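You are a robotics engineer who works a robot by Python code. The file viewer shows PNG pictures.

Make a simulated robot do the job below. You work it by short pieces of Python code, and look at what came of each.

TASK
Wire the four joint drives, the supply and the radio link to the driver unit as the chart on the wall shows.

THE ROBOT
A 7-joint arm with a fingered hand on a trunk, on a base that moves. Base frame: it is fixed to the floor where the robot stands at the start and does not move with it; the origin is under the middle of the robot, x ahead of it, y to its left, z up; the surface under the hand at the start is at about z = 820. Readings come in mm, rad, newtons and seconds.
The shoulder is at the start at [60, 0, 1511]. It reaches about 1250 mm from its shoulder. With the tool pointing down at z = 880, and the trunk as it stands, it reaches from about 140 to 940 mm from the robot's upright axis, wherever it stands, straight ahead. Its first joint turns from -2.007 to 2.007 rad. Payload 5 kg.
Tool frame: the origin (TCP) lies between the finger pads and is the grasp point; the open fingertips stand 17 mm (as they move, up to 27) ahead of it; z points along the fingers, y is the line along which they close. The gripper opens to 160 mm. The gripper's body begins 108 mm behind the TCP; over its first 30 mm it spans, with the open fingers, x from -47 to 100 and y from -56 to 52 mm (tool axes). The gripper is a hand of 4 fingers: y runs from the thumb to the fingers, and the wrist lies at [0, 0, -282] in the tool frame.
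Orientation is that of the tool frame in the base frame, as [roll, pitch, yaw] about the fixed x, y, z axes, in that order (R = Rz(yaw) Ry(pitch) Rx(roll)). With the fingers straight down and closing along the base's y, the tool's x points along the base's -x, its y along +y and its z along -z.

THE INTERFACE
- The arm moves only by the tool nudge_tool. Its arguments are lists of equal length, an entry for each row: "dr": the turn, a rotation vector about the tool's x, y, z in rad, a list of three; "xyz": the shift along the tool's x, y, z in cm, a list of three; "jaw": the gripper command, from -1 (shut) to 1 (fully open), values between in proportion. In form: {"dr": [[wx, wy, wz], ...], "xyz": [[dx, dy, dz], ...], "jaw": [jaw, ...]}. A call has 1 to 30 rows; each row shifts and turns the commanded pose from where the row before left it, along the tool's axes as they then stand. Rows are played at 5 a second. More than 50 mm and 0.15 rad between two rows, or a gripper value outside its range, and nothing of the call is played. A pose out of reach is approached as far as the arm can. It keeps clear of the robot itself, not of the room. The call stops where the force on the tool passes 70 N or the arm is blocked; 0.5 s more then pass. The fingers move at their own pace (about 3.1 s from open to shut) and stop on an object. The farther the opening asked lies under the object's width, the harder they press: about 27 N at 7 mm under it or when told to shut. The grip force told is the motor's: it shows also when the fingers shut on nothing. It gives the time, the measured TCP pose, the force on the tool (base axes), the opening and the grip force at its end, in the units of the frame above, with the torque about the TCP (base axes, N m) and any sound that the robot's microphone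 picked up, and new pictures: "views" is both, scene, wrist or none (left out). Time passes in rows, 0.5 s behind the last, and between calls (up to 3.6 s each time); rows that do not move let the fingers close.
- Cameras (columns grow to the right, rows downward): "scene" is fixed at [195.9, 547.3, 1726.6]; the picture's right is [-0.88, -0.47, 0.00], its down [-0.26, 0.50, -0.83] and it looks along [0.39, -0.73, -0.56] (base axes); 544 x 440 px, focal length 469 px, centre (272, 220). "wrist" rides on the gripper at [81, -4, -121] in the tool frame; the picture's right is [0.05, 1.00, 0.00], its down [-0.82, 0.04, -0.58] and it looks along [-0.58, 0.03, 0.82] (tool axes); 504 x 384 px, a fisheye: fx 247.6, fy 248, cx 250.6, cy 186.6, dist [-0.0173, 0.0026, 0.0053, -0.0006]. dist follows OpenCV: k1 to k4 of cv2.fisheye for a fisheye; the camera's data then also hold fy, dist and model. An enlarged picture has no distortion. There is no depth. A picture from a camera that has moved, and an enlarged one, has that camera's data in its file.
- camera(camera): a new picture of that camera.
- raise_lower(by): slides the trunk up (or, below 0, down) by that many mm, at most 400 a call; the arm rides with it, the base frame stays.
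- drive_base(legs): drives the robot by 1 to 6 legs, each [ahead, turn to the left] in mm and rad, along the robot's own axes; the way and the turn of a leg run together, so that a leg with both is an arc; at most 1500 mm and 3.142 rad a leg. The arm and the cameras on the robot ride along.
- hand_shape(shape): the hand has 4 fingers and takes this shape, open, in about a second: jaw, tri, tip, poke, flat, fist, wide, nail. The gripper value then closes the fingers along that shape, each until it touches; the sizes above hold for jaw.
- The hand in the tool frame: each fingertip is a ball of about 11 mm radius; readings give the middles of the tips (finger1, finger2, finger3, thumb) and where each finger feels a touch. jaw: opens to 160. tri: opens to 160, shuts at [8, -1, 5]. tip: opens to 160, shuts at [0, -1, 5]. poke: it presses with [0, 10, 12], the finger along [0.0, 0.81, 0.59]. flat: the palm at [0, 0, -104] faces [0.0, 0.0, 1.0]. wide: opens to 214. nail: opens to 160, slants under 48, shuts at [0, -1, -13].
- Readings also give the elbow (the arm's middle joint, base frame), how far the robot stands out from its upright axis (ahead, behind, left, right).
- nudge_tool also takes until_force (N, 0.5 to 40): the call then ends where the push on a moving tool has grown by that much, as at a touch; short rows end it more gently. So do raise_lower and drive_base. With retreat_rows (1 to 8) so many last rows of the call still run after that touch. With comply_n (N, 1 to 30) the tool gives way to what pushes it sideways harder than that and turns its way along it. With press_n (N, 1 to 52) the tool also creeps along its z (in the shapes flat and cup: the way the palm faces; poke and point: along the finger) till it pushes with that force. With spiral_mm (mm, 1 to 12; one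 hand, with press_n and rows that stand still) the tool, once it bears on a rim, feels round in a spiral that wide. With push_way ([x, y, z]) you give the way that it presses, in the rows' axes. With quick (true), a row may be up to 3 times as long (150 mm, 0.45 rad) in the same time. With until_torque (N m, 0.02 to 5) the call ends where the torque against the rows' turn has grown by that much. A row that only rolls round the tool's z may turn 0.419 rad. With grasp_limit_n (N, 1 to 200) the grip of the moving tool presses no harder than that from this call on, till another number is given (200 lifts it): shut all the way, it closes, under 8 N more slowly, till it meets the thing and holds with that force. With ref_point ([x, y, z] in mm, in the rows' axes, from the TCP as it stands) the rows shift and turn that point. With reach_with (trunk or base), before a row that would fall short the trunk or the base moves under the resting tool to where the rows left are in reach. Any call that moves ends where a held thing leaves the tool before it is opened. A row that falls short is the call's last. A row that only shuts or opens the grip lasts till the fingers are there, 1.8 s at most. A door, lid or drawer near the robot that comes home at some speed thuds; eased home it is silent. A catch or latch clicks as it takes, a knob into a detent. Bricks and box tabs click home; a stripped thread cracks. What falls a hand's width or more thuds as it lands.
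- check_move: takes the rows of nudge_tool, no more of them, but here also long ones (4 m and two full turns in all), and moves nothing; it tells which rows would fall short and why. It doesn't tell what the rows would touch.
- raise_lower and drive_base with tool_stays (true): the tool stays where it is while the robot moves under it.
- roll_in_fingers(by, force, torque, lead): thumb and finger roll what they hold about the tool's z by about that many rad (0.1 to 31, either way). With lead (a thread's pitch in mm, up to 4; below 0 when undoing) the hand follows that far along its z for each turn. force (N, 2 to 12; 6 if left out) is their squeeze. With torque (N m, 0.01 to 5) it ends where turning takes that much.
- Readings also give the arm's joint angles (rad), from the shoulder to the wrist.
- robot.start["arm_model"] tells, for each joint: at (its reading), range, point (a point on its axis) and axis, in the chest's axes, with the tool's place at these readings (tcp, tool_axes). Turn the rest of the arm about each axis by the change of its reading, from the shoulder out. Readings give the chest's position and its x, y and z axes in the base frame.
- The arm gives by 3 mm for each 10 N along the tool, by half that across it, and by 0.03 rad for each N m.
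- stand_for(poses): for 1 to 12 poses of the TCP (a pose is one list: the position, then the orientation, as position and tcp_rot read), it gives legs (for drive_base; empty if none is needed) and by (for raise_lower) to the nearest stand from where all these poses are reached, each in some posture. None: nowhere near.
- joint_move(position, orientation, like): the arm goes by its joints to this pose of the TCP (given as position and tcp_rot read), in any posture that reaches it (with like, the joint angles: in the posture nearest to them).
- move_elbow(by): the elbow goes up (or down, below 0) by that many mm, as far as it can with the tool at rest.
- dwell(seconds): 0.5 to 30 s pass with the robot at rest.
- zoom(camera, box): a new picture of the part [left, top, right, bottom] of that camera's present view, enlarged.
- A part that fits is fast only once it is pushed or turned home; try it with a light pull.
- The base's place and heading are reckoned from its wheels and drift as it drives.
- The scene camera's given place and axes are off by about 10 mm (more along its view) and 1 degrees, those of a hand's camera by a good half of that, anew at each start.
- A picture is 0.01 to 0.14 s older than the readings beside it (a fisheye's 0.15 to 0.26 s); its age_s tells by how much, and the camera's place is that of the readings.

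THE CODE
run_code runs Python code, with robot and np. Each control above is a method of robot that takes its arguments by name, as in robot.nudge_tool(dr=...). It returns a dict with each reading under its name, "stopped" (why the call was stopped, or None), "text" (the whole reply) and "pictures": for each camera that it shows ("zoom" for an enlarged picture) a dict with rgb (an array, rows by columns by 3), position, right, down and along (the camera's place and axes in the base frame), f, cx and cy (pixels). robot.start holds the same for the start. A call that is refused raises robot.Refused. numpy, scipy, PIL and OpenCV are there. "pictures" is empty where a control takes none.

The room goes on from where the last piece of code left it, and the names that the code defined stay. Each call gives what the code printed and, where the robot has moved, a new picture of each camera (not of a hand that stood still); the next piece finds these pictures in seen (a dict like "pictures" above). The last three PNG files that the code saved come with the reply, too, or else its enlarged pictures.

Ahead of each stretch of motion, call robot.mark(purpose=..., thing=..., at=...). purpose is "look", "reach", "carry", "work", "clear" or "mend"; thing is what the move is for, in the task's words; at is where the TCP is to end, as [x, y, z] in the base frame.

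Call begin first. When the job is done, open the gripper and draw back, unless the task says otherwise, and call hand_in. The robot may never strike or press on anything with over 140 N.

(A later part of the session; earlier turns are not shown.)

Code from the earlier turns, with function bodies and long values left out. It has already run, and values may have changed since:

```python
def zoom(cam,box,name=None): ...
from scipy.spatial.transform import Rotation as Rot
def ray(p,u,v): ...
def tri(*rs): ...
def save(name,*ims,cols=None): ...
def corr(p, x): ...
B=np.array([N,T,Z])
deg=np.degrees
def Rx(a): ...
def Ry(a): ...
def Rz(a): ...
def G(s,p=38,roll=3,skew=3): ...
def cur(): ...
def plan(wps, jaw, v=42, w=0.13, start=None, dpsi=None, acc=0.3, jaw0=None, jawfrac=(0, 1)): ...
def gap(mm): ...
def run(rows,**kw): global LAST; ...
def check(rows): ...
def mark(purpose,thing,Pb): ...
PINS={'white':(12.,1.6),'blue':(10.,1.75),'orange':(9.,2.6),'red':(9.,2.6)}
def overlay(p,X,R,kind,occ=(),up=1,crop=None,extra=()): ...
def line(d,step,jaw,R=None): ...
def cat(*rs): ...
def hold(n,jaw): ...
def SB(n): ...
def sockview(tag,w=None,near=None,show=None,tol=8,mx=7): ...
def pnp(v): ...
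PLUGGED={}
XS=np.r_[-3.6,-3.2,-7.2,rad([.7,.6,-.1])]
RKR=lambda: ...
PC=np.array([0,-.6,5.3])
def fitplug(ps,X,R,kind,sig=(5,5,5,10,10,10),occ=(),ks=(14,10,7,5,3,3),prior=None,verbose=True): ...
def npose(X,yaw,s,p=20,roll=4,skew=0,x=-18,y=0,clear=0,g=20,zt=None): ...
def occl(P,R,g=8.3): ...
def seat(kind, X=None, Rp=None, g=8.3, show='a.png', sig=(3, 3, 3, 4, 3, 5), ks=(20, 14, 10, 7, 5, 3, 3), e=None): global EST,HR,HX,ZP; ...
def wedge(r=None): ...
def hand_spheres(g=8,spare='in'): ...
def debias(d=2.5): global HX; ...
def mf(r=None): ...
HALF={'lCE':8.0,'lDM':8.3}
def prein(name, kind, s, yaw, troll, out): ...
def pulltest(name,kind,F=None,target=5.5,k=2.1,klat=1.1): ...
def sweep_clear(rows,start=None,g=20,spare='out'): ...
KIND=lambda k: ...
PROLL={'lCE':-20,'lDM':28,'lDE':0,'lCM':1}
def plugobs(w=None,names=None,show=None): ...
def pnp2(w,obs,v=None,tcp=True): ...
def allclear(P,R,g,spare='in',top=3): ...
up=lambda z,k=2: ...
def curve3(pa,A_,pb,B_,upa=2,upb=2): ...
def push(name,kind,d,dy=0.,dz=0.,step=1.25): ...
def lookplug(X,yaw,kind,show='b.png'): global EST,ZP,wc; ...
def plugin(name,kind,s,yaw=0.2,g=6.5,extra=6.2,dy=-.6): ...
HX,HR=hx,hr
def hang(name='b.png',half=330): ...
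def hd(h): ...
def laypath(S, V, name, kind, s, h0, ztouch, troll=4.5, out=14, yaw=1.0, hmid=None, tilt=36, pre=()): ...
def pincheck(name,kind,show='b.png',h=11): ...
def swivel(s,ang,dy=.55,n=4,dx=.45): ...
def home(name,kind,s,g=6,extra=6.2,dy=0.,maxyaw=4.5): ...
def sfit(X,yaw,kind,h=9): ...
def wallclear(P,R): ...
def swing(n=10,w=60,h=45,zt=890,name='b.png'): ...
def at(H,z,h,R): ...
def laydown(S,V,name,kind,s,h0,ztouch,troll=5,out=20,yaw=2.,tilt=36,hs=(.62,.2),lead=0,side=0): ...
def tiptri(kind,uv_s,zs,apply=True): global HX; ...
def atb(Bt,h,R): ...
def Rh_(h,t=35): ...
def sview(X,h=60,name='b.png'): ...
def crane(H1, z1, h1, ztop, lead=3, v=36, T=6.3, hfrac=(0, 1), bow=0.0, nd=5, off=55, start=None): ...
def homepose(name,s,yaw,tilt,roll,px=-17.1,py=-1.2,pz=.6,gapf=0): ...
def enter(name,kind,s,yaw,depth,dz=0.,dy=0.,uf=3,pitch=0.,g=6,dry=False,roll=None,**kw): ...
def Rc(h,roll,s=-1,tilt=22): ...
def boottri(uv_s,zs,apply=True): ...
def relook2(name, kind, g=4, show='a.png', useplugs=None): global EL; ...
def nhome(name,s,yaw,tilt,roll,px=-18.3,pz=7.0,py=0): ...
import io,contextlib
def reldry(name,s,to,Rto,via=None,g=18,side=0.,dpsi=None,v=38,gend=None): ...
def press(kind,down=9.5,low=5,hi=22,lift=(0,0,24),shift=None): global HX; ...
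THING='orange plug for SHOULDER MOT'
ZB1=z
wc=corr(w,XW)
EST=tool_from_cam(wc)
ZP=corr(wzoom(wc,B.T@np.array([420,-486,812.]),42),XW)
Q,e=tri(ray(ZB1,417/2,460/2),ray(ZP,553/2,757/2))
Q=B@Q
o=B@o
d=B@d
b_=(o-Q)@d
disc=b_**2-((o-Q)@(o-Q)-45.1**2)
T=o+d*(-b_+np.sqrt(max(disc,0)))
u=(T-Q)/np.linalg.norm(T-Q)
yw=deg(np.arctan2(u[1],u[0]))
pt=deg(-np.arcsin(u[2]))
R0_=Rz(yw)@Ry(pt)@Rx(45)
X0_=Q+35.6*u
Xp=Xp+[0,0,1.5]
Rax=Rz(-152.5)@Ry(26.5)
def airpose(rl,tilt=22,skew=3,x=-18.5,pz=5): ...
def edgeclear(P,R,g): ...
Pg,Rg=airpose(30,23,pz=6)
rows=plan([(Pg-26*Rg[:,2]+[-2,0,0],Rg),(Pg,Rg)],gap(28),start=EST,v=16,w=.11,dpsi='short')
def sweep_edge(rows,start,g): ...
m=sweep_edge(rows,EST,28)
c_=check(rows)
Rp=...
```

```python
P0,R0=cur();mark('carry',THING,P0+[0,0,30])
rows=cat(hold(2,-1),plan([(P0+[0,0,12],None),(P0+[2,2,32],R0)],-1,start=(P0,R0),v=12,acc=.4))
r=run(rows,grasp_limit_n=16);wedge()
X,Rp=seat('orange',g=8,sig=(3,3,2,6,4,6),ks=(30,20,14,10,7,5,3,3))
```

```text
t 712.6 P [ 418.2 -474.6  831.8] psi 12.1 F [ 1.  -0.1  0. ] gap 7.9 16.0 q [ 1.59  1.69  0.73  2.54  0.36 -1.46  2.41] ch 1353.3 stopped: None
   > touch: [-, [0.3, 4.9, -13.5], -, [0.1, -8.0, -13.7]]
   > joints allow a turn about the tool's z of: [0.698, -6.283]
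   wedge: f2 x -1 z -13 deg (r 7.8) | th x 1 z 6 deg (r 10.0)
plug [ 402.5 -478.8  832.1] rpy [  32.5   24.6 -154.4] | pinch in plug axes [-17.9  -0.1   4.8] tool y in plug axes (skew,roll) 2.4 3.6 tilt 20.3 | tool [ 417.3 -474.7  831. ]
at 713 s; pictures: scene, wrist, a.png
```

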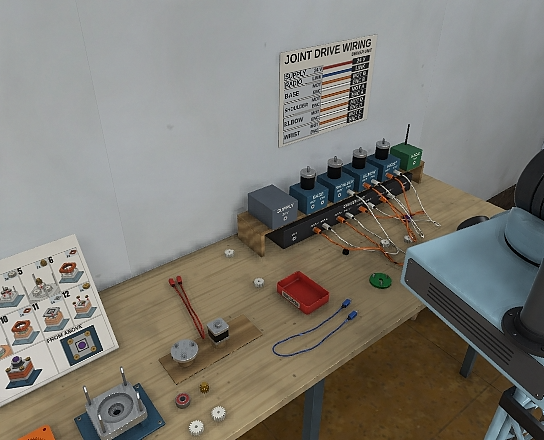

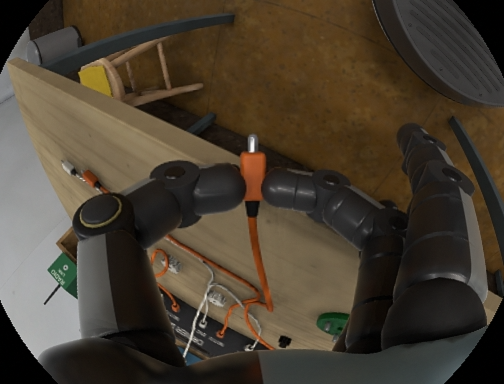

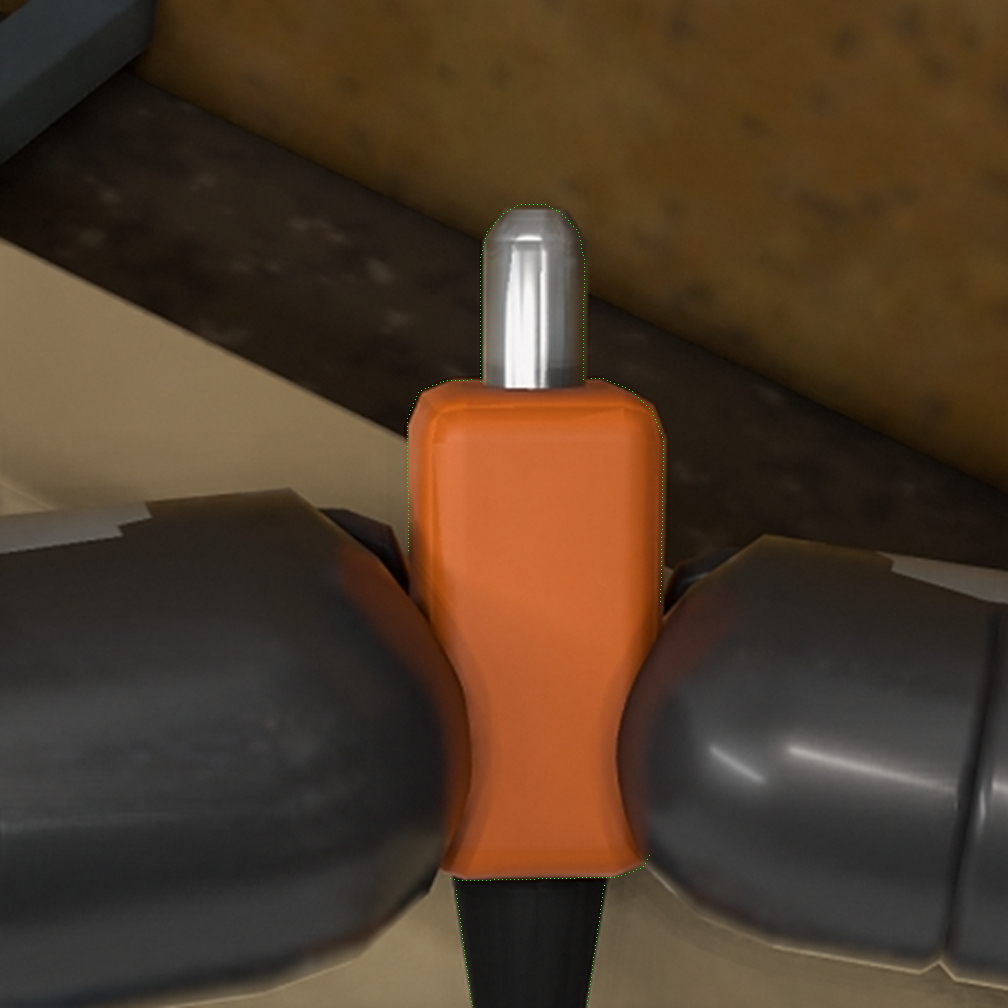

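```python
for rl in (29,32,35,38):
    Pt,Rt=prein('uSM','orange',-1,.5,rl,-9.5);print(rl,allclear(Pt,Rt,7,'in',top=5))
Pt,Rt=prein('uSM','orange',-1,.5,35,13)
wps=[(np.array([432.,-495,885]),Rc(-138,-14,tilt=8)),(np.array([490.,-525,985]),Rc(-100,0,tilt=20)),(np.array([585.,-515,1050]),Rc(-55,14)),(np.array([715.,-462,1010]),Rc(-16,30)),(Pt+[-30,0,10],Rt),(Pt,Rt)]
rows=plan(wps,-1,v=28,w=.135,acc=.25,dpsi='short');sweep_edge(rows,cur(),8);check(rows);sweep_clear(rows,None,7,'in');print(Pt)
```

```text
29 sparenail/drv-60 -1.7, spare/drv-60 1.2, th/drv60 4.9, thnail/drv60 6.8, th/drv180 7.8
32 sparenail/drv-60 0.7, th/drv60 4.9, spare/drv-60 5.4, thnail/drv60 6.8, f2nail/drv60 7.9
35 cam/mot180 4.3, th/drv60 4.9, sparenail/drv-60 5.9, thnail/drv60 6.8, f2nail/drv60 7.9
38 cam/mot180 0.9, th/drv60 4.9, thnail/drv60 6.8, f2nail/drv60 7.9, th/drv180 8.3
edge [ 13.6  19.7  29.8  44.   55.5  69.4  86.4 106.2 127.3 147.2 163.8 178.2 191.8 203.8 214.3 222.3 225.7 223.  217.3 209.3 198.8 187.1 174.9 160.2 141.9 123.2
 106.8  98.3  94.1  92.3]
30 rows: every row is in reach
fingertips at the last pose, as now bent (base frame): [[573.0, -827.0, 995.0], [577.0, -748.0, 949.0], [519.0, -811.0, 975.0], [589.0, -723.0, 933.0]]
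path clearance [-3, 2, 10, 20, 34, 50, 68, 87, 106, 126, 143, 159, 175, 190, 204, 217, 226, 215, 202, 186, 167, 148, 129, 107, 86, 63, 42, 26, 14, 10] things min 98 at row 26
[ 837.7 -439.2  932.7]
at 713 s; pictures: scene, wrist
```

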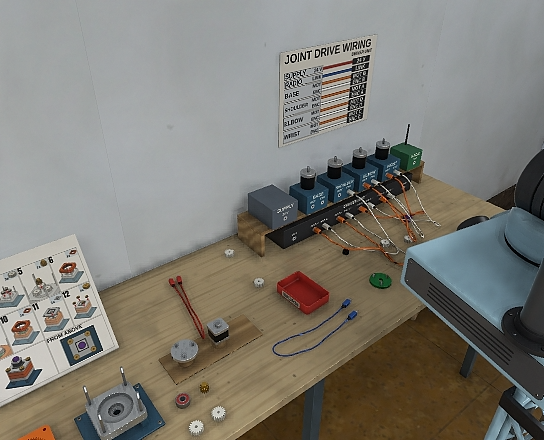

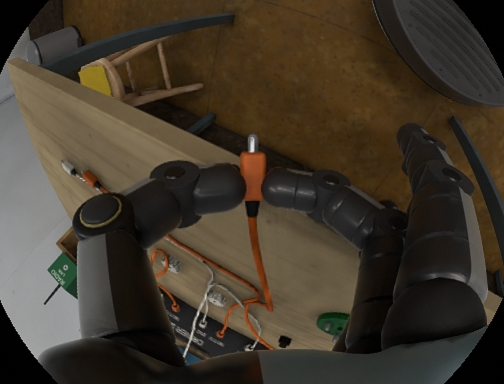

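```python
Pt,Rt=prein('uSM','orange',-1,.5,34,13)
wps[-2:]=[(Pt+[-30,0,10],Rt),(Pt,Rt)]
rows=plan(wps,-1,v=28,w=.135,acc=.25,dpsi='short')
mark('carry',THING,Pt)
r=run(rows,grasp_limit_n=27);F0=mf();wedge()
w,obs=plugobs();EL=pnp2(w,obs);X,Rp=seat('orange',g=7,sig=(3,3,3,4,4,6),e=EL);print('tip-socket',X+9.5*Rp[:,0]-SB('uSM'))
z=corr(zoom('scene',[280,150,440,279]),XS);save('c.png',up(z));zs=pincheck('uSM','orange',h=14)
```

```text
t 719.2 P [ 839.7 -440.3  933.1] psi 183.2 F [0.4 0.3 0. ] gap 6.8 27.1 q [ 0.55  1.22  0.76  1.92  1.   -1.14 -0.22] ch 1353.6 stopped: None
   > touch: [-, [-0.2, 5.6, -11.5], -, [1.1, -8.3, -13.4]]
   > joints allow a turn about the tool's z of: [2.967, -6.283]
   mean F (bench) [0.4 0.3 0. ]
   wedge: f2 x -4 z 12 deg (r 6.6) | th x 10 z 9 deg (r 8.6)
lCE [ 1.9 -0.4  0. ] [-19.7  -0.1  -0. ]
lDM [ 0.1 -0.1  0.3] [28.2 -1.4 -0. ]
lDE [ 2.2 -1.5  0.2] [ 7.2 -0.6 -0.8]
lCM [-0.9 -0.2 -0. ] [-12.3  -0.3   0.8]
uEM [-0.7 -0.8 -0.1] [-35.    0.3   1.1]
uEE [-0.8  0.1  0.3] [33.2 -0.   0. ]
lAE [-2.2  0.   0.1] [ 1.2 -0.5  0.4]
lBE [-1.1 -0.1  0. ] [-5.9  0.4  0.1]
lBM [-2.1  0.1  0.1] [-5.  -0.4  0.6]
uSE [-0.9  0.2  0.2] [-35.    0.   -0.6]
lAM [-1.1  0.1  0.1] [-4.8  0.8 -1.6]
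pnp2 ['lCE', 'lDM', 'lDE', 'lCM', 'uEM', 'uEE', 'lAE', 'lBE', 'lBM', 'uSE', 'lAM']  cost 18.0 shift [ 1.3 -0.2 -0.1] turn [-0.08 -0.11  0.17]
plug [ 852.6 -437.2  935.2] rpy [-32.7   0.8  -3.1] | pinch in plug axes [-17.2   0.1   7.6] tool y in plug axes (skew,roll) 0.9 1.4 tilt 22.3 | tool [ 840.1 -439.8  931.9]
tip-socket [-11.6  -3.6  -3.3]
at 719 s; pictures: scene, wrist, a.png, c.png, b.png
```

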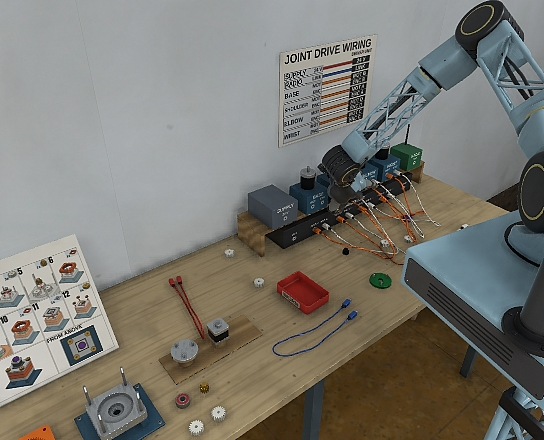

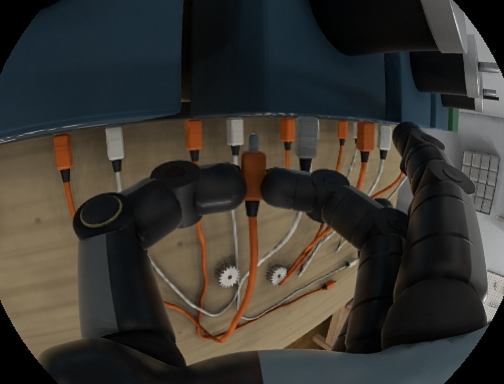

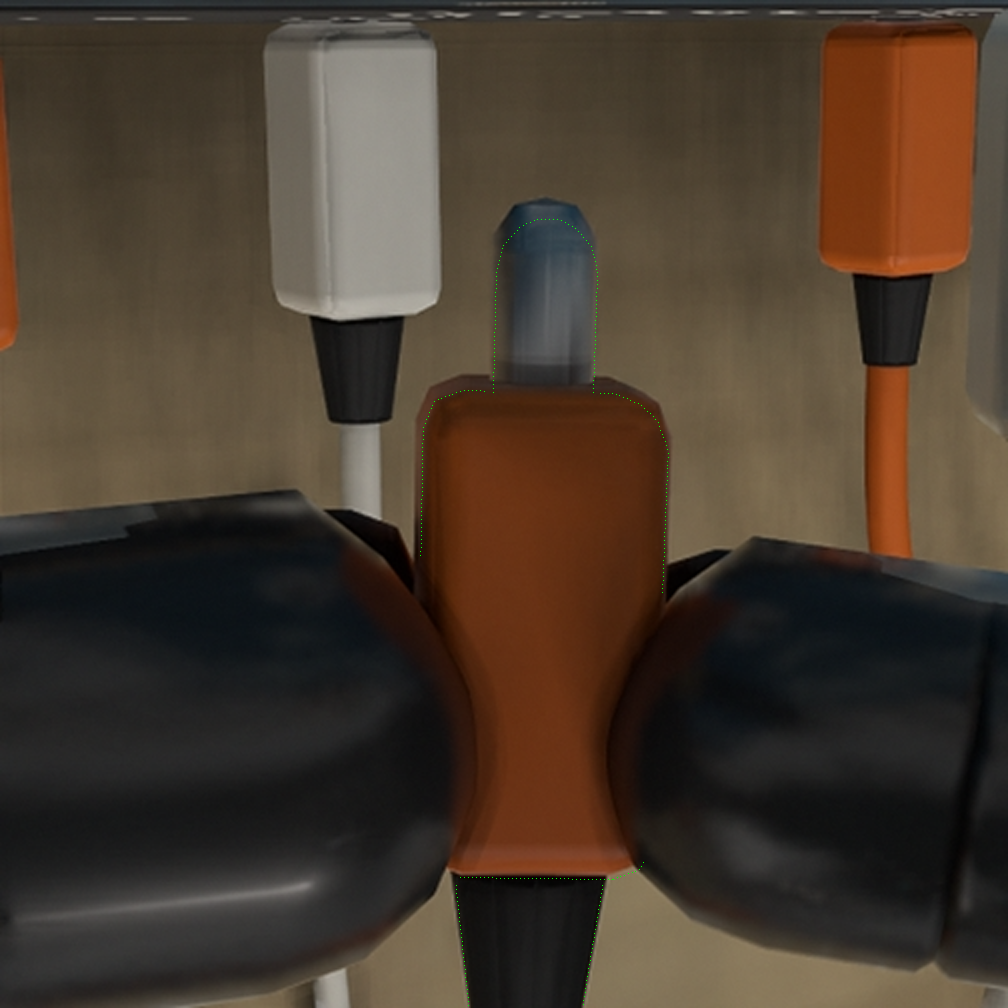

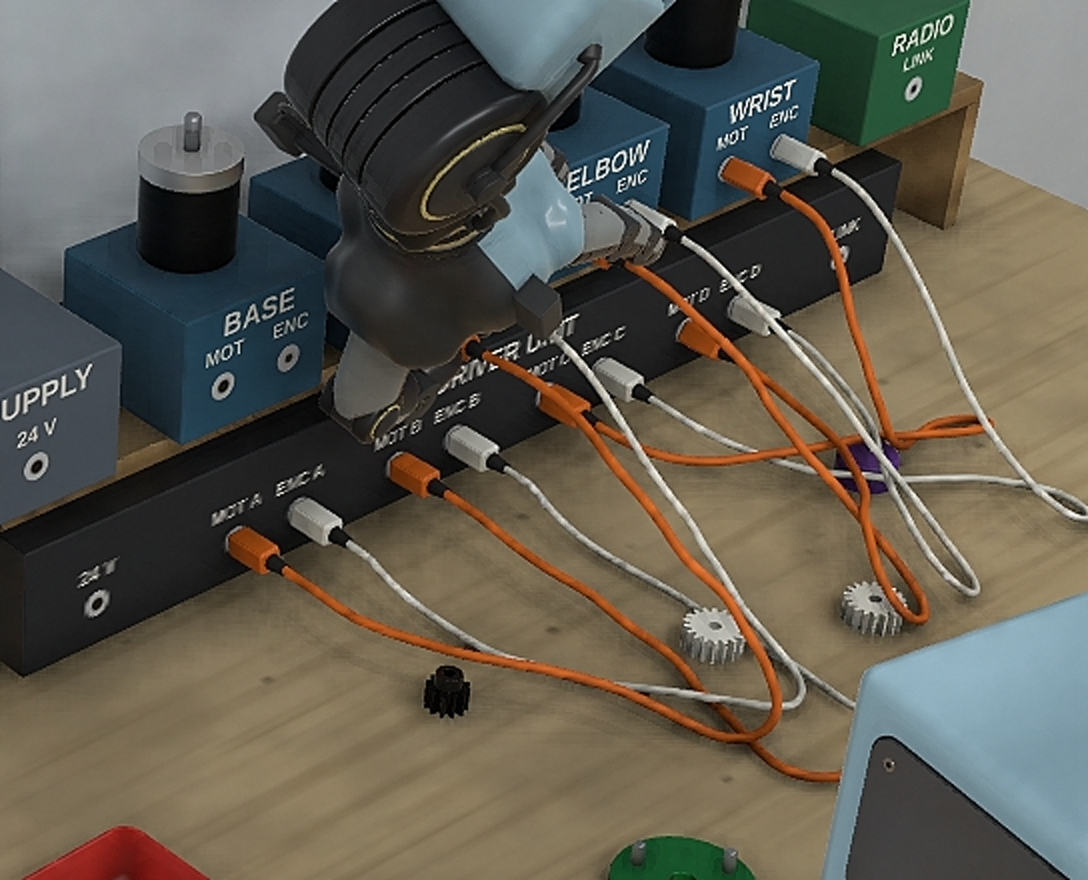

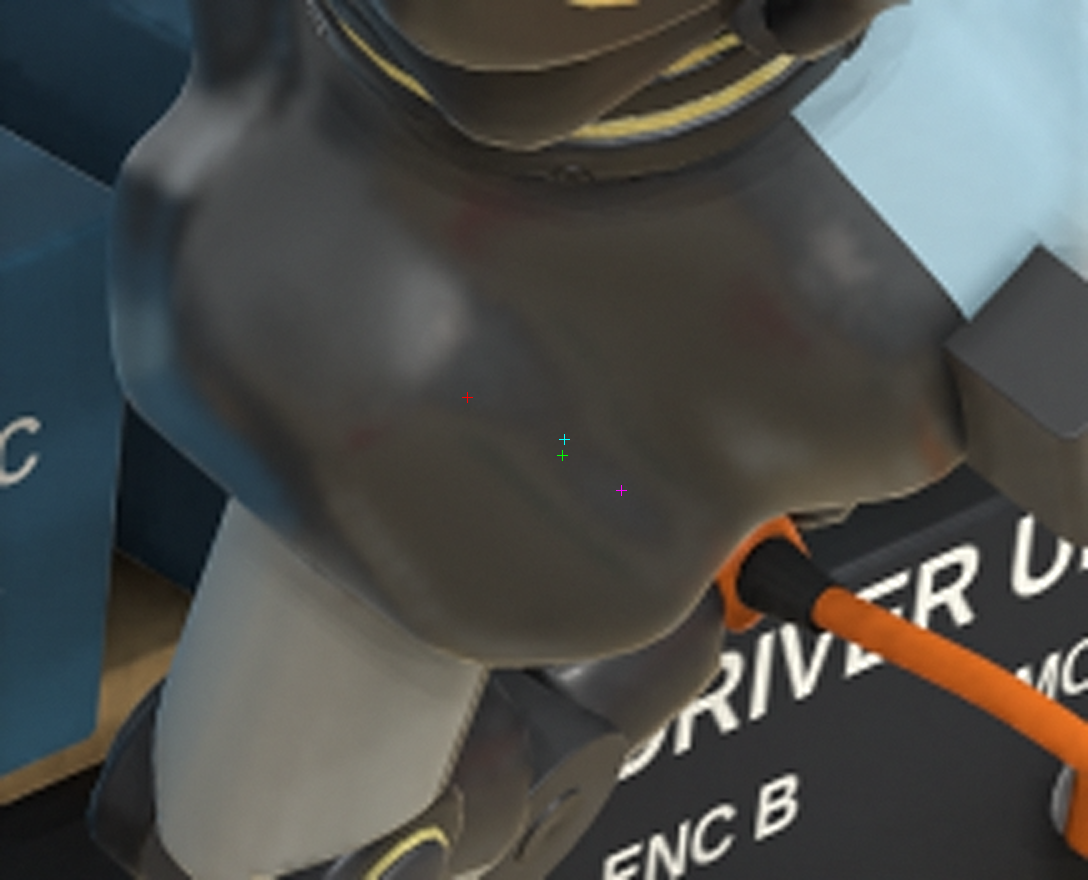

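```python
P,R=EST;Rp=R@HR
# rebuild the earlier grip as the start
Rq=Rp@Ry(-2.0)@Rx(2);HR=R.T@Rq;HX=PC-HR@np.array([-18.2,0,4.8])
X,Rp=seat('orange',g=7,sig=(1.5,1.5,1.5,3,2,3),ks=(5,4,3,3,3),e=EL);print('tip-socket',X+9.5*Rp[:,0]-SB('uSM'))
boottri((826,607),zs,apply=False)
```

```text
plug [ 853.7 -435.   938. ] rpy [-33.2  -0.6  -1.9] | pinch in plug axes [-18.1  -0.2   4.5] tool y in plug axes (skew,roll) 1.2 1.0 tilt 20.4 | tool [ 840.1 -439.8  931.9]
tip-socket [-10.4  -1.2  -0.2]
boot by two cameras [ 818.4 -433.4  938.1] [0.09, 0.09] model [ 818.1 -433.8  937.7] along ray -0.7
at 719 s; pictures: a.png
```

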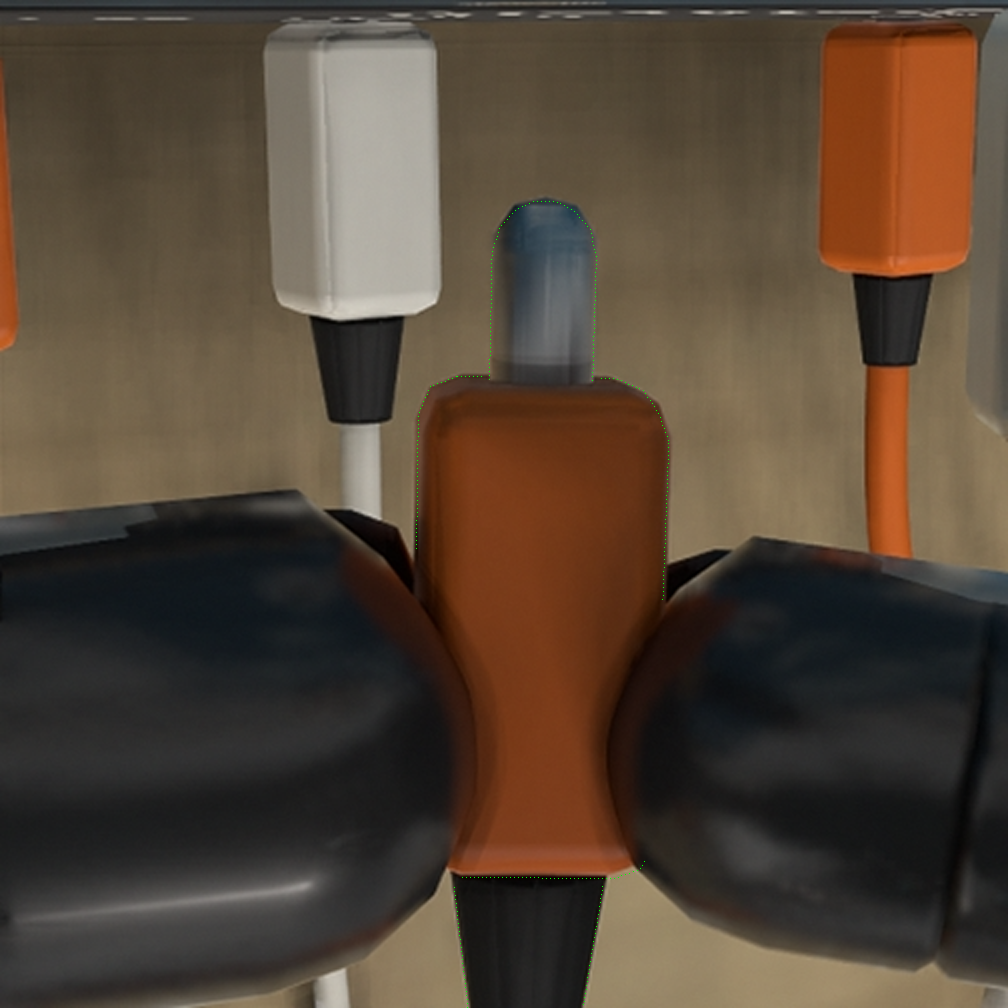

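```python
debias(.4)
def relook2(name,kind,g=4,show='a.png',useplugs=None):
    # pin partly hidden: keep pitch and height as known
    global EL
    if useplugs is None: useplugs=HR[0,0]>0 and name[0]=='u'
    if useplugs:
        with contextlib.redirect_stdout(io.StringIO()): w,obs=plugobs()
        EL=pnp2(w,obs)
    else:
        v=sockview(name,near=name,mx=5);EL=pnp(v)
    X,Rp=seat(kind,g=g,sig=(2,2,.3,2,.3,6),e=EL,show=show,**(dict(ks=(8,6,4,3,3)) if useplugs else {}))
    print('tip-socket',X+PINS[kind][0]*Rp[:,0]-SB(name),'face gap %.1f'%((SB(name)-X)@RKR()[:,0]));return X,Rp
ok=plugin('uSM','orange',-1);print(ok)
```

```text
at the mouth: sparenail/drv-60 3.9, cam/mot180 6.3, th/drv60 6.5, spare/drv60 8.1 | home: sparenail/drv-60 3.9, th/drv60 5.5, cam/mot180 5.7
t 721.6 P [ 850.3 -439.3  932.1] psi 184.6 F [-0.1  0.4  0.9] gap 6.4 27.0 q [ 0.55  1.23  0.76  1.89  1.   -1.12 -0.26] ch 1354.2 stopped: stopped in row 10: the force on the tool changed by as much as was asked; the commanded pose now lies on the row's line, as far along as the tool got
   > touch: [-, [-0.3, 5.4, -11.4], -, [-0.4, -7.8, -12.6]]
   > joints allow a turn about the tool's z of: [3.142, -6.283]
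   > stopped in row 10: the force on the tool changed by as much as was asked; the commanded pose now lies on the row's line, as far along as the tool got
   mean F (bench) [-0.1  0.4  0.9]
   wedge: f2 x -5 z 6 deg (r 7.7) | th x 0 z 13 deg (r 9.1)
pnp2 ['lCE', 'lDM', 'lDE', 'lCM', 'uEM', 'uEE', 'lAE', 'lBE', 'lBM', 'uSE', 'lAM']  cost 15.6 shift [ 1.  -1.1 -0.4] turn [0.1  0.03 0.03]
plug [ 865.4 -433.9  938.2] rpy [-33.7  -0.1  -0.3] | pinch in plug axes [-18.1  -0.1   4.3] tool y in plug axes (skew,roll) 1.3 0.4 tilt 20.4 | tool [ 851.9 -439.1  931.9]
tip-socket [ 1.2  0.2 -0.1] face gap 8.3
CHECK: not inside
None
at 722 s; pictures: scene, wrist, c.png
```

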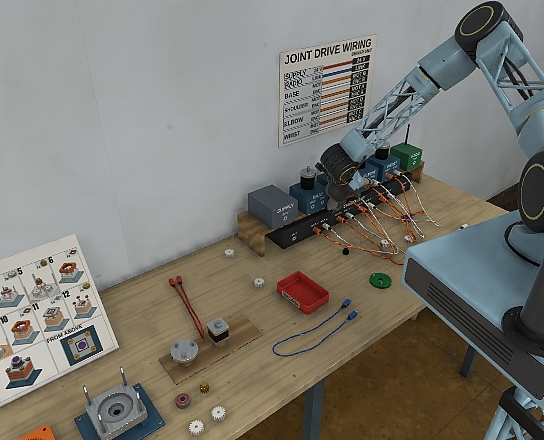

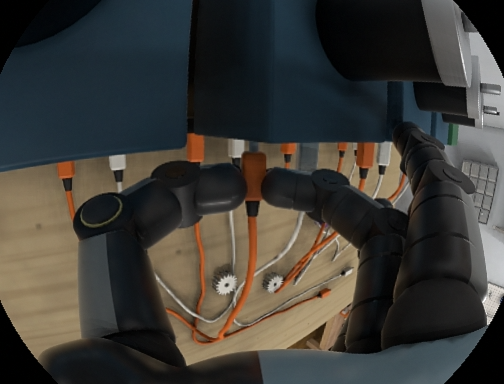

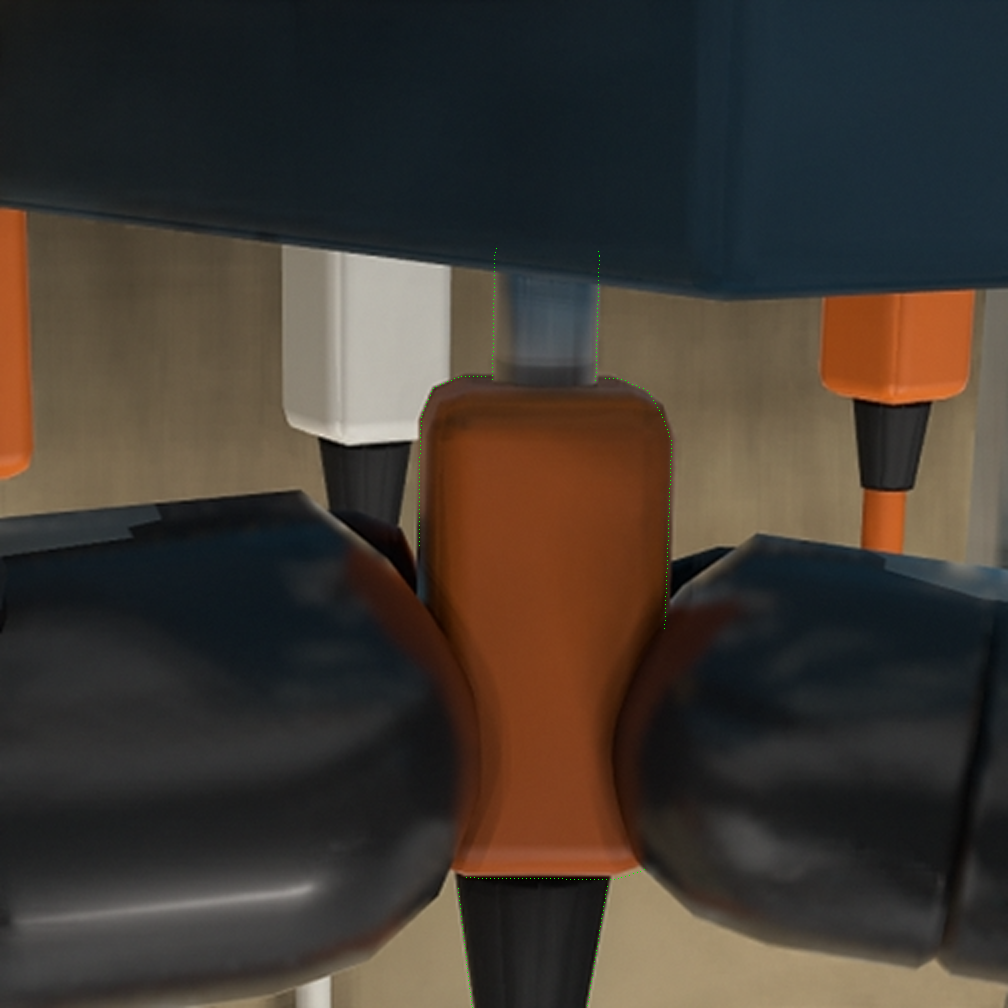

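```python
P0,R0=cur();r=run(cat(line([6.5,0,0],1.3,-1,R0),hold(2,-1)),until_force=11);mf()
X,Rp=relook2('uSM','orange',g=6.5,show='c.png')
```

```text
t 723.1 P [ 854.1 -439.1  932.9] psi 184.8 F [-7.9  1.2  1.1] gap 6.4 26.8 q [ 0.55  1.23  0.76  1.88  1.01 -1.12 -0.27] ch 1354.2 stopped: None
   > mean force: [-6.76, 4.24, 1.01]
   > touch: [-, [0.4, 5.2, -11.8], -, [-0.2, -7.5, -11.1]]
   > joints allow a turn about the tool's z of: [3.142, -6.283]
   mean F (bench) [-7.9  1.1  1. ]
pnp2 ['lCE', 'lDM', 'lDE', 'lCM', 'uEM', 'uEE', 'lAE', 'lBE', 'lBM', 'uSE', 'lAM']  cost 25.3 shift [ 1.1 -0.7  0.5] turn [0.04 0.02 0.07]
plug [ 868.1 -433.7  938.8] rpy [-33.6  -0.2  -0.5] | pinch in plug axes [-18.1  -0.    4.3] tool y in plug axes (skew,roll) 1.0 0.5 tilt 20.3 | tool [ 854.6 -438.9  932.4]
tip-socket [3.9 0.3 0.5] face gap 5.6
at 723 s; pictures: scene, wrist, c.png
```

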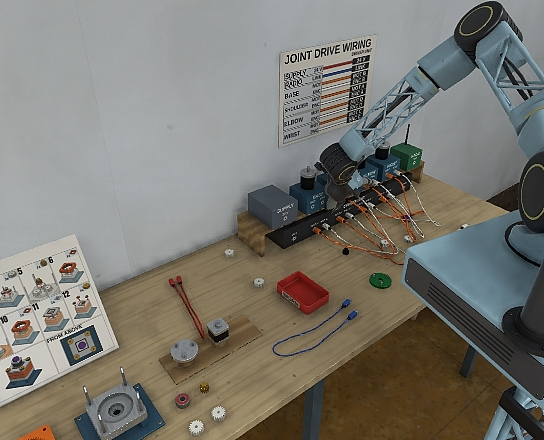

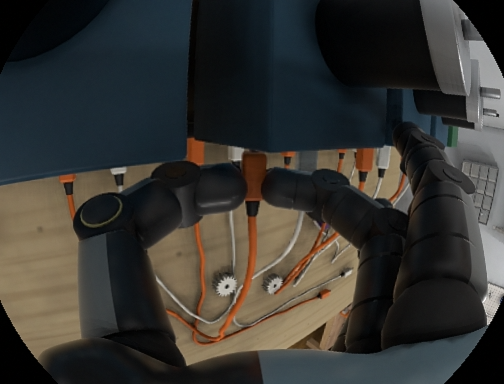

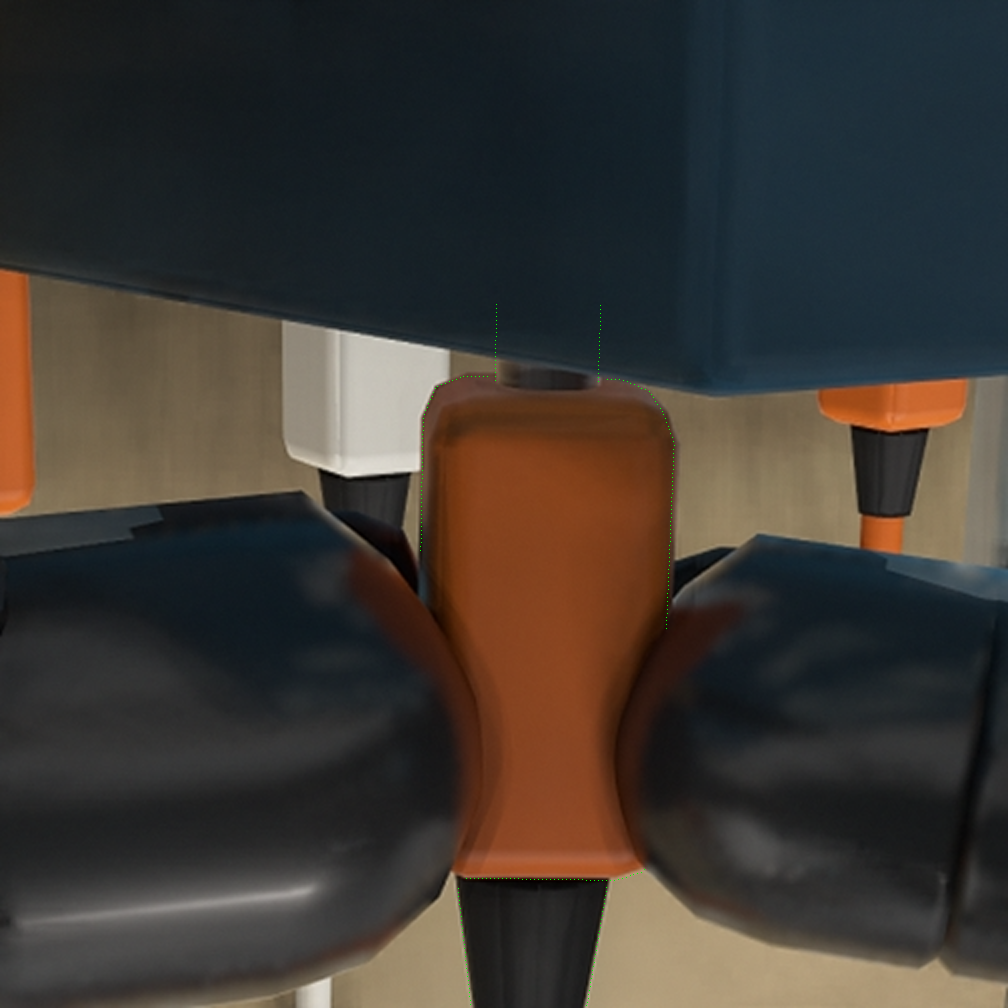

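```python
r,F=push('uSM','orange',5.6+3.6,dy=.4)
X,Rp=relook2('uSM','orange',g=6.5,show='b.png')
if 'snap' in r['text']: F=pulltest('uSM','orange',F=F-F0*[0,1,1],target=4.)
```

```text
t 725.3 P [ 860.5 -438.8  931.8] psi 184.6 F [-17.6   0.3   4.4] gap 6.6 26.9 q [ 0.54  1.23  0.76  1.87  1.02 -1.11 -0.28] ch 1353.4 stopped: None
   > mean force: [-14.71, 7.37, 3.92]
   > touch: [-, [0.3, 6.3, -10.5], -, [-0.2, -8.4, -9.6]]
   > joints allow a turn about the tool's z of: [3.142, -6.283]
   > heard: snap
   mean F (bench) [-16.4   0.7   3.9]
pnp2 ['lCE', 'lDM', 'lDE', 'lCM', 'uEM', 'uEE', 'lAE', 'lBE', 'lBM', 'uSE', 'lAM']  cost 28.7 shift [ 0.9 -0.3 -0.5] turn [-0.15  0.   -0.05]
plug [ 872.5 -434.2  938.4] rpy [-32.8   0.1  -0.4] | pinch in plug axes [-17.4   0.2   4.4] tool y in plug axes (skew,roll) 1.3 1.3 tilt 20.3 | tool [ 859.6 -439.1  932.1]
tip-socket [ 8.3 -0.1  0. ] face gap 1.2
t 726.6 P [ 858.7 -438.2  934.2] psi 184.7 F [ 4.9 -1.1  1. ] gap 5.7 26.7 q [ 0.54  1.23  0.76  1.87  1.02 -1.11 -0.27] ch 1354.3 stopped: None
   > mean force: [4.6, -2.59, 0.83]
   > touch: [-, [0.5, 5.0, -11.3], -, [0.4, -8.1, -12.1]]
   > joints allow a turn about the tool's z of: [3.142, -6.283]
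   mean F (bench) [ 5.3 -0.5  0.8]
at 727 s; pictures: scene, wrist, b.png, a.png
```

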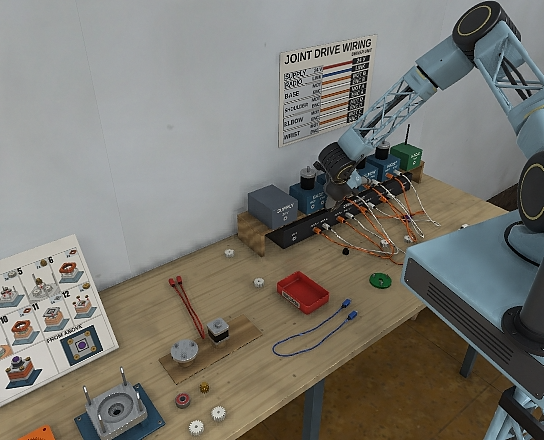

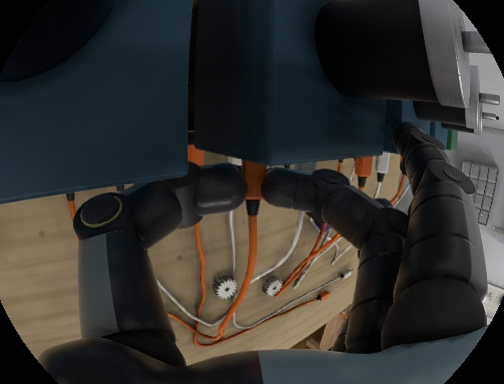

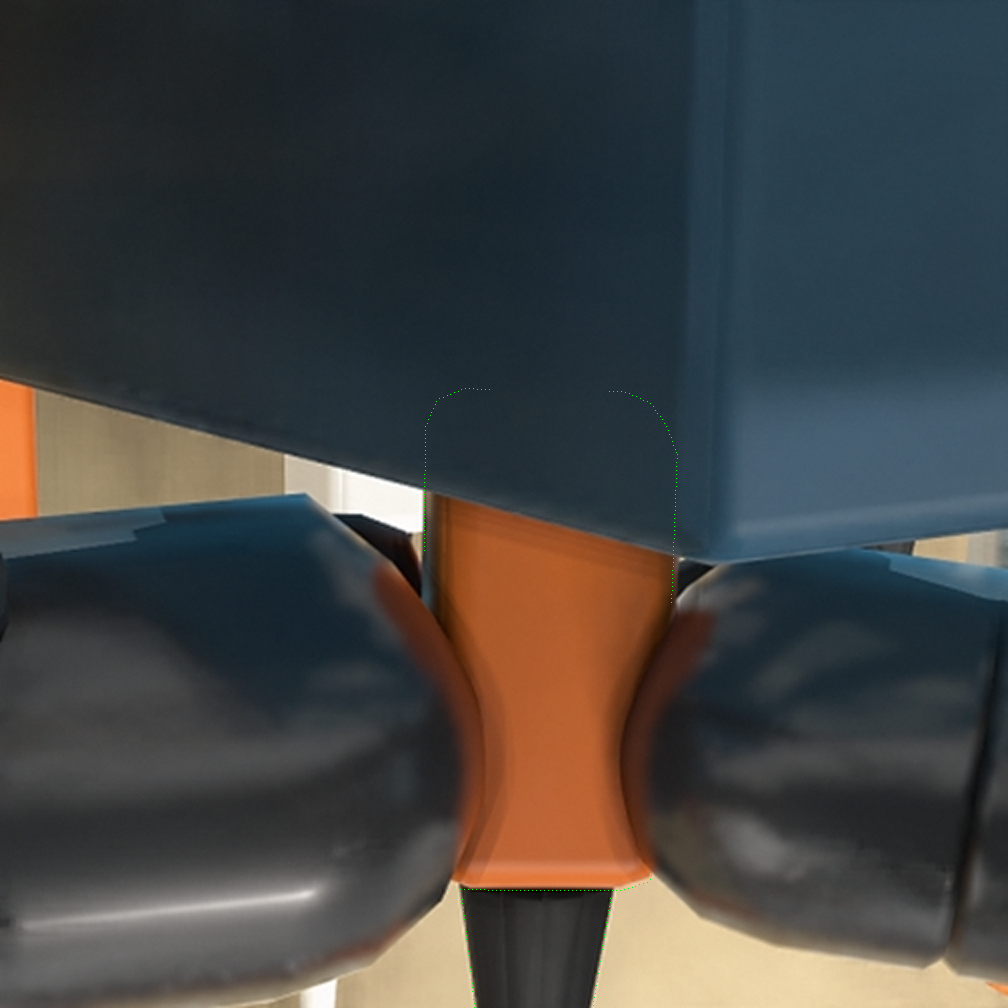

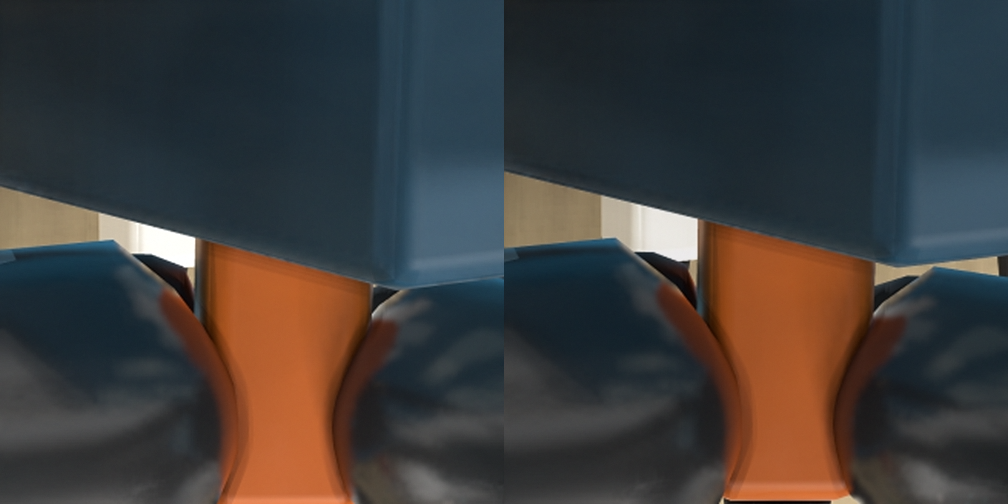

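```python
PLUGGED['uSM']='O4';HALF['uSM']=8.5;PROLL['uSM']=-33
THING='white plug for BASE ENC'
Xg=np.array([586.,-778,826.6]);yg=-92.7
Ph,Rh=npose(Xg,yg,-1,p=22,roll=3.7,skew=3,clear=45)
via=[(np.array([790.,-430,1000]),None),(np.array([670.,-600,1000]),Rz(-50)@G(-1,20,12,0)),(Ph+[8,22,45],Rh)]
rows=reldry('uSM',-1,Ph,Rh,via,g=18,dpsi='short',v=38,gend=20)
mark('reach',THING,Ph);r=run(rows)
Xa,Ra=lookplug(Xg,yg,'white');save('a.png',up(wc))
z=corr(zoom('scene',[300,170,440,283]),XS);save('c.png',up(z))
```

```text
path clearance [-1, -1, 4, 16, 40, 63, 75, 83, 94, 104, 115, 124, 131, 135, 135, 139, 137, 125, 101, 75, 55, 45] things min 118 at row 21
22 rows: every row is in reach
fingertips at the last pose, as now bent (base frame): [[120.0, -916.0, 880.0], [208.0, -928.0, 878.0], [147.0, -867.0, 857.0], [235.0, -942.0, 879.0]]
t 731.4 P [ 582.7 -766.7  865.4] psi 85.2 F [ 0.5  0.2 -0.6] gap 20.0 0.0 q [ 1.17  1.3   0.76  1.76  1.35 -0.97  0.56] ch 1354.7 stopped: None
   > joints allow a turn about the tool's z of: [2.618, -3.491]
plug [ 587.1 -779.1  826. ] rpy [ -0.1   0.  -93.2] z by length 827.2 tool z cam/read 865.7 865.4
at 731 s; pictures: scene, wrist, b.png, a.png, c.png
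```

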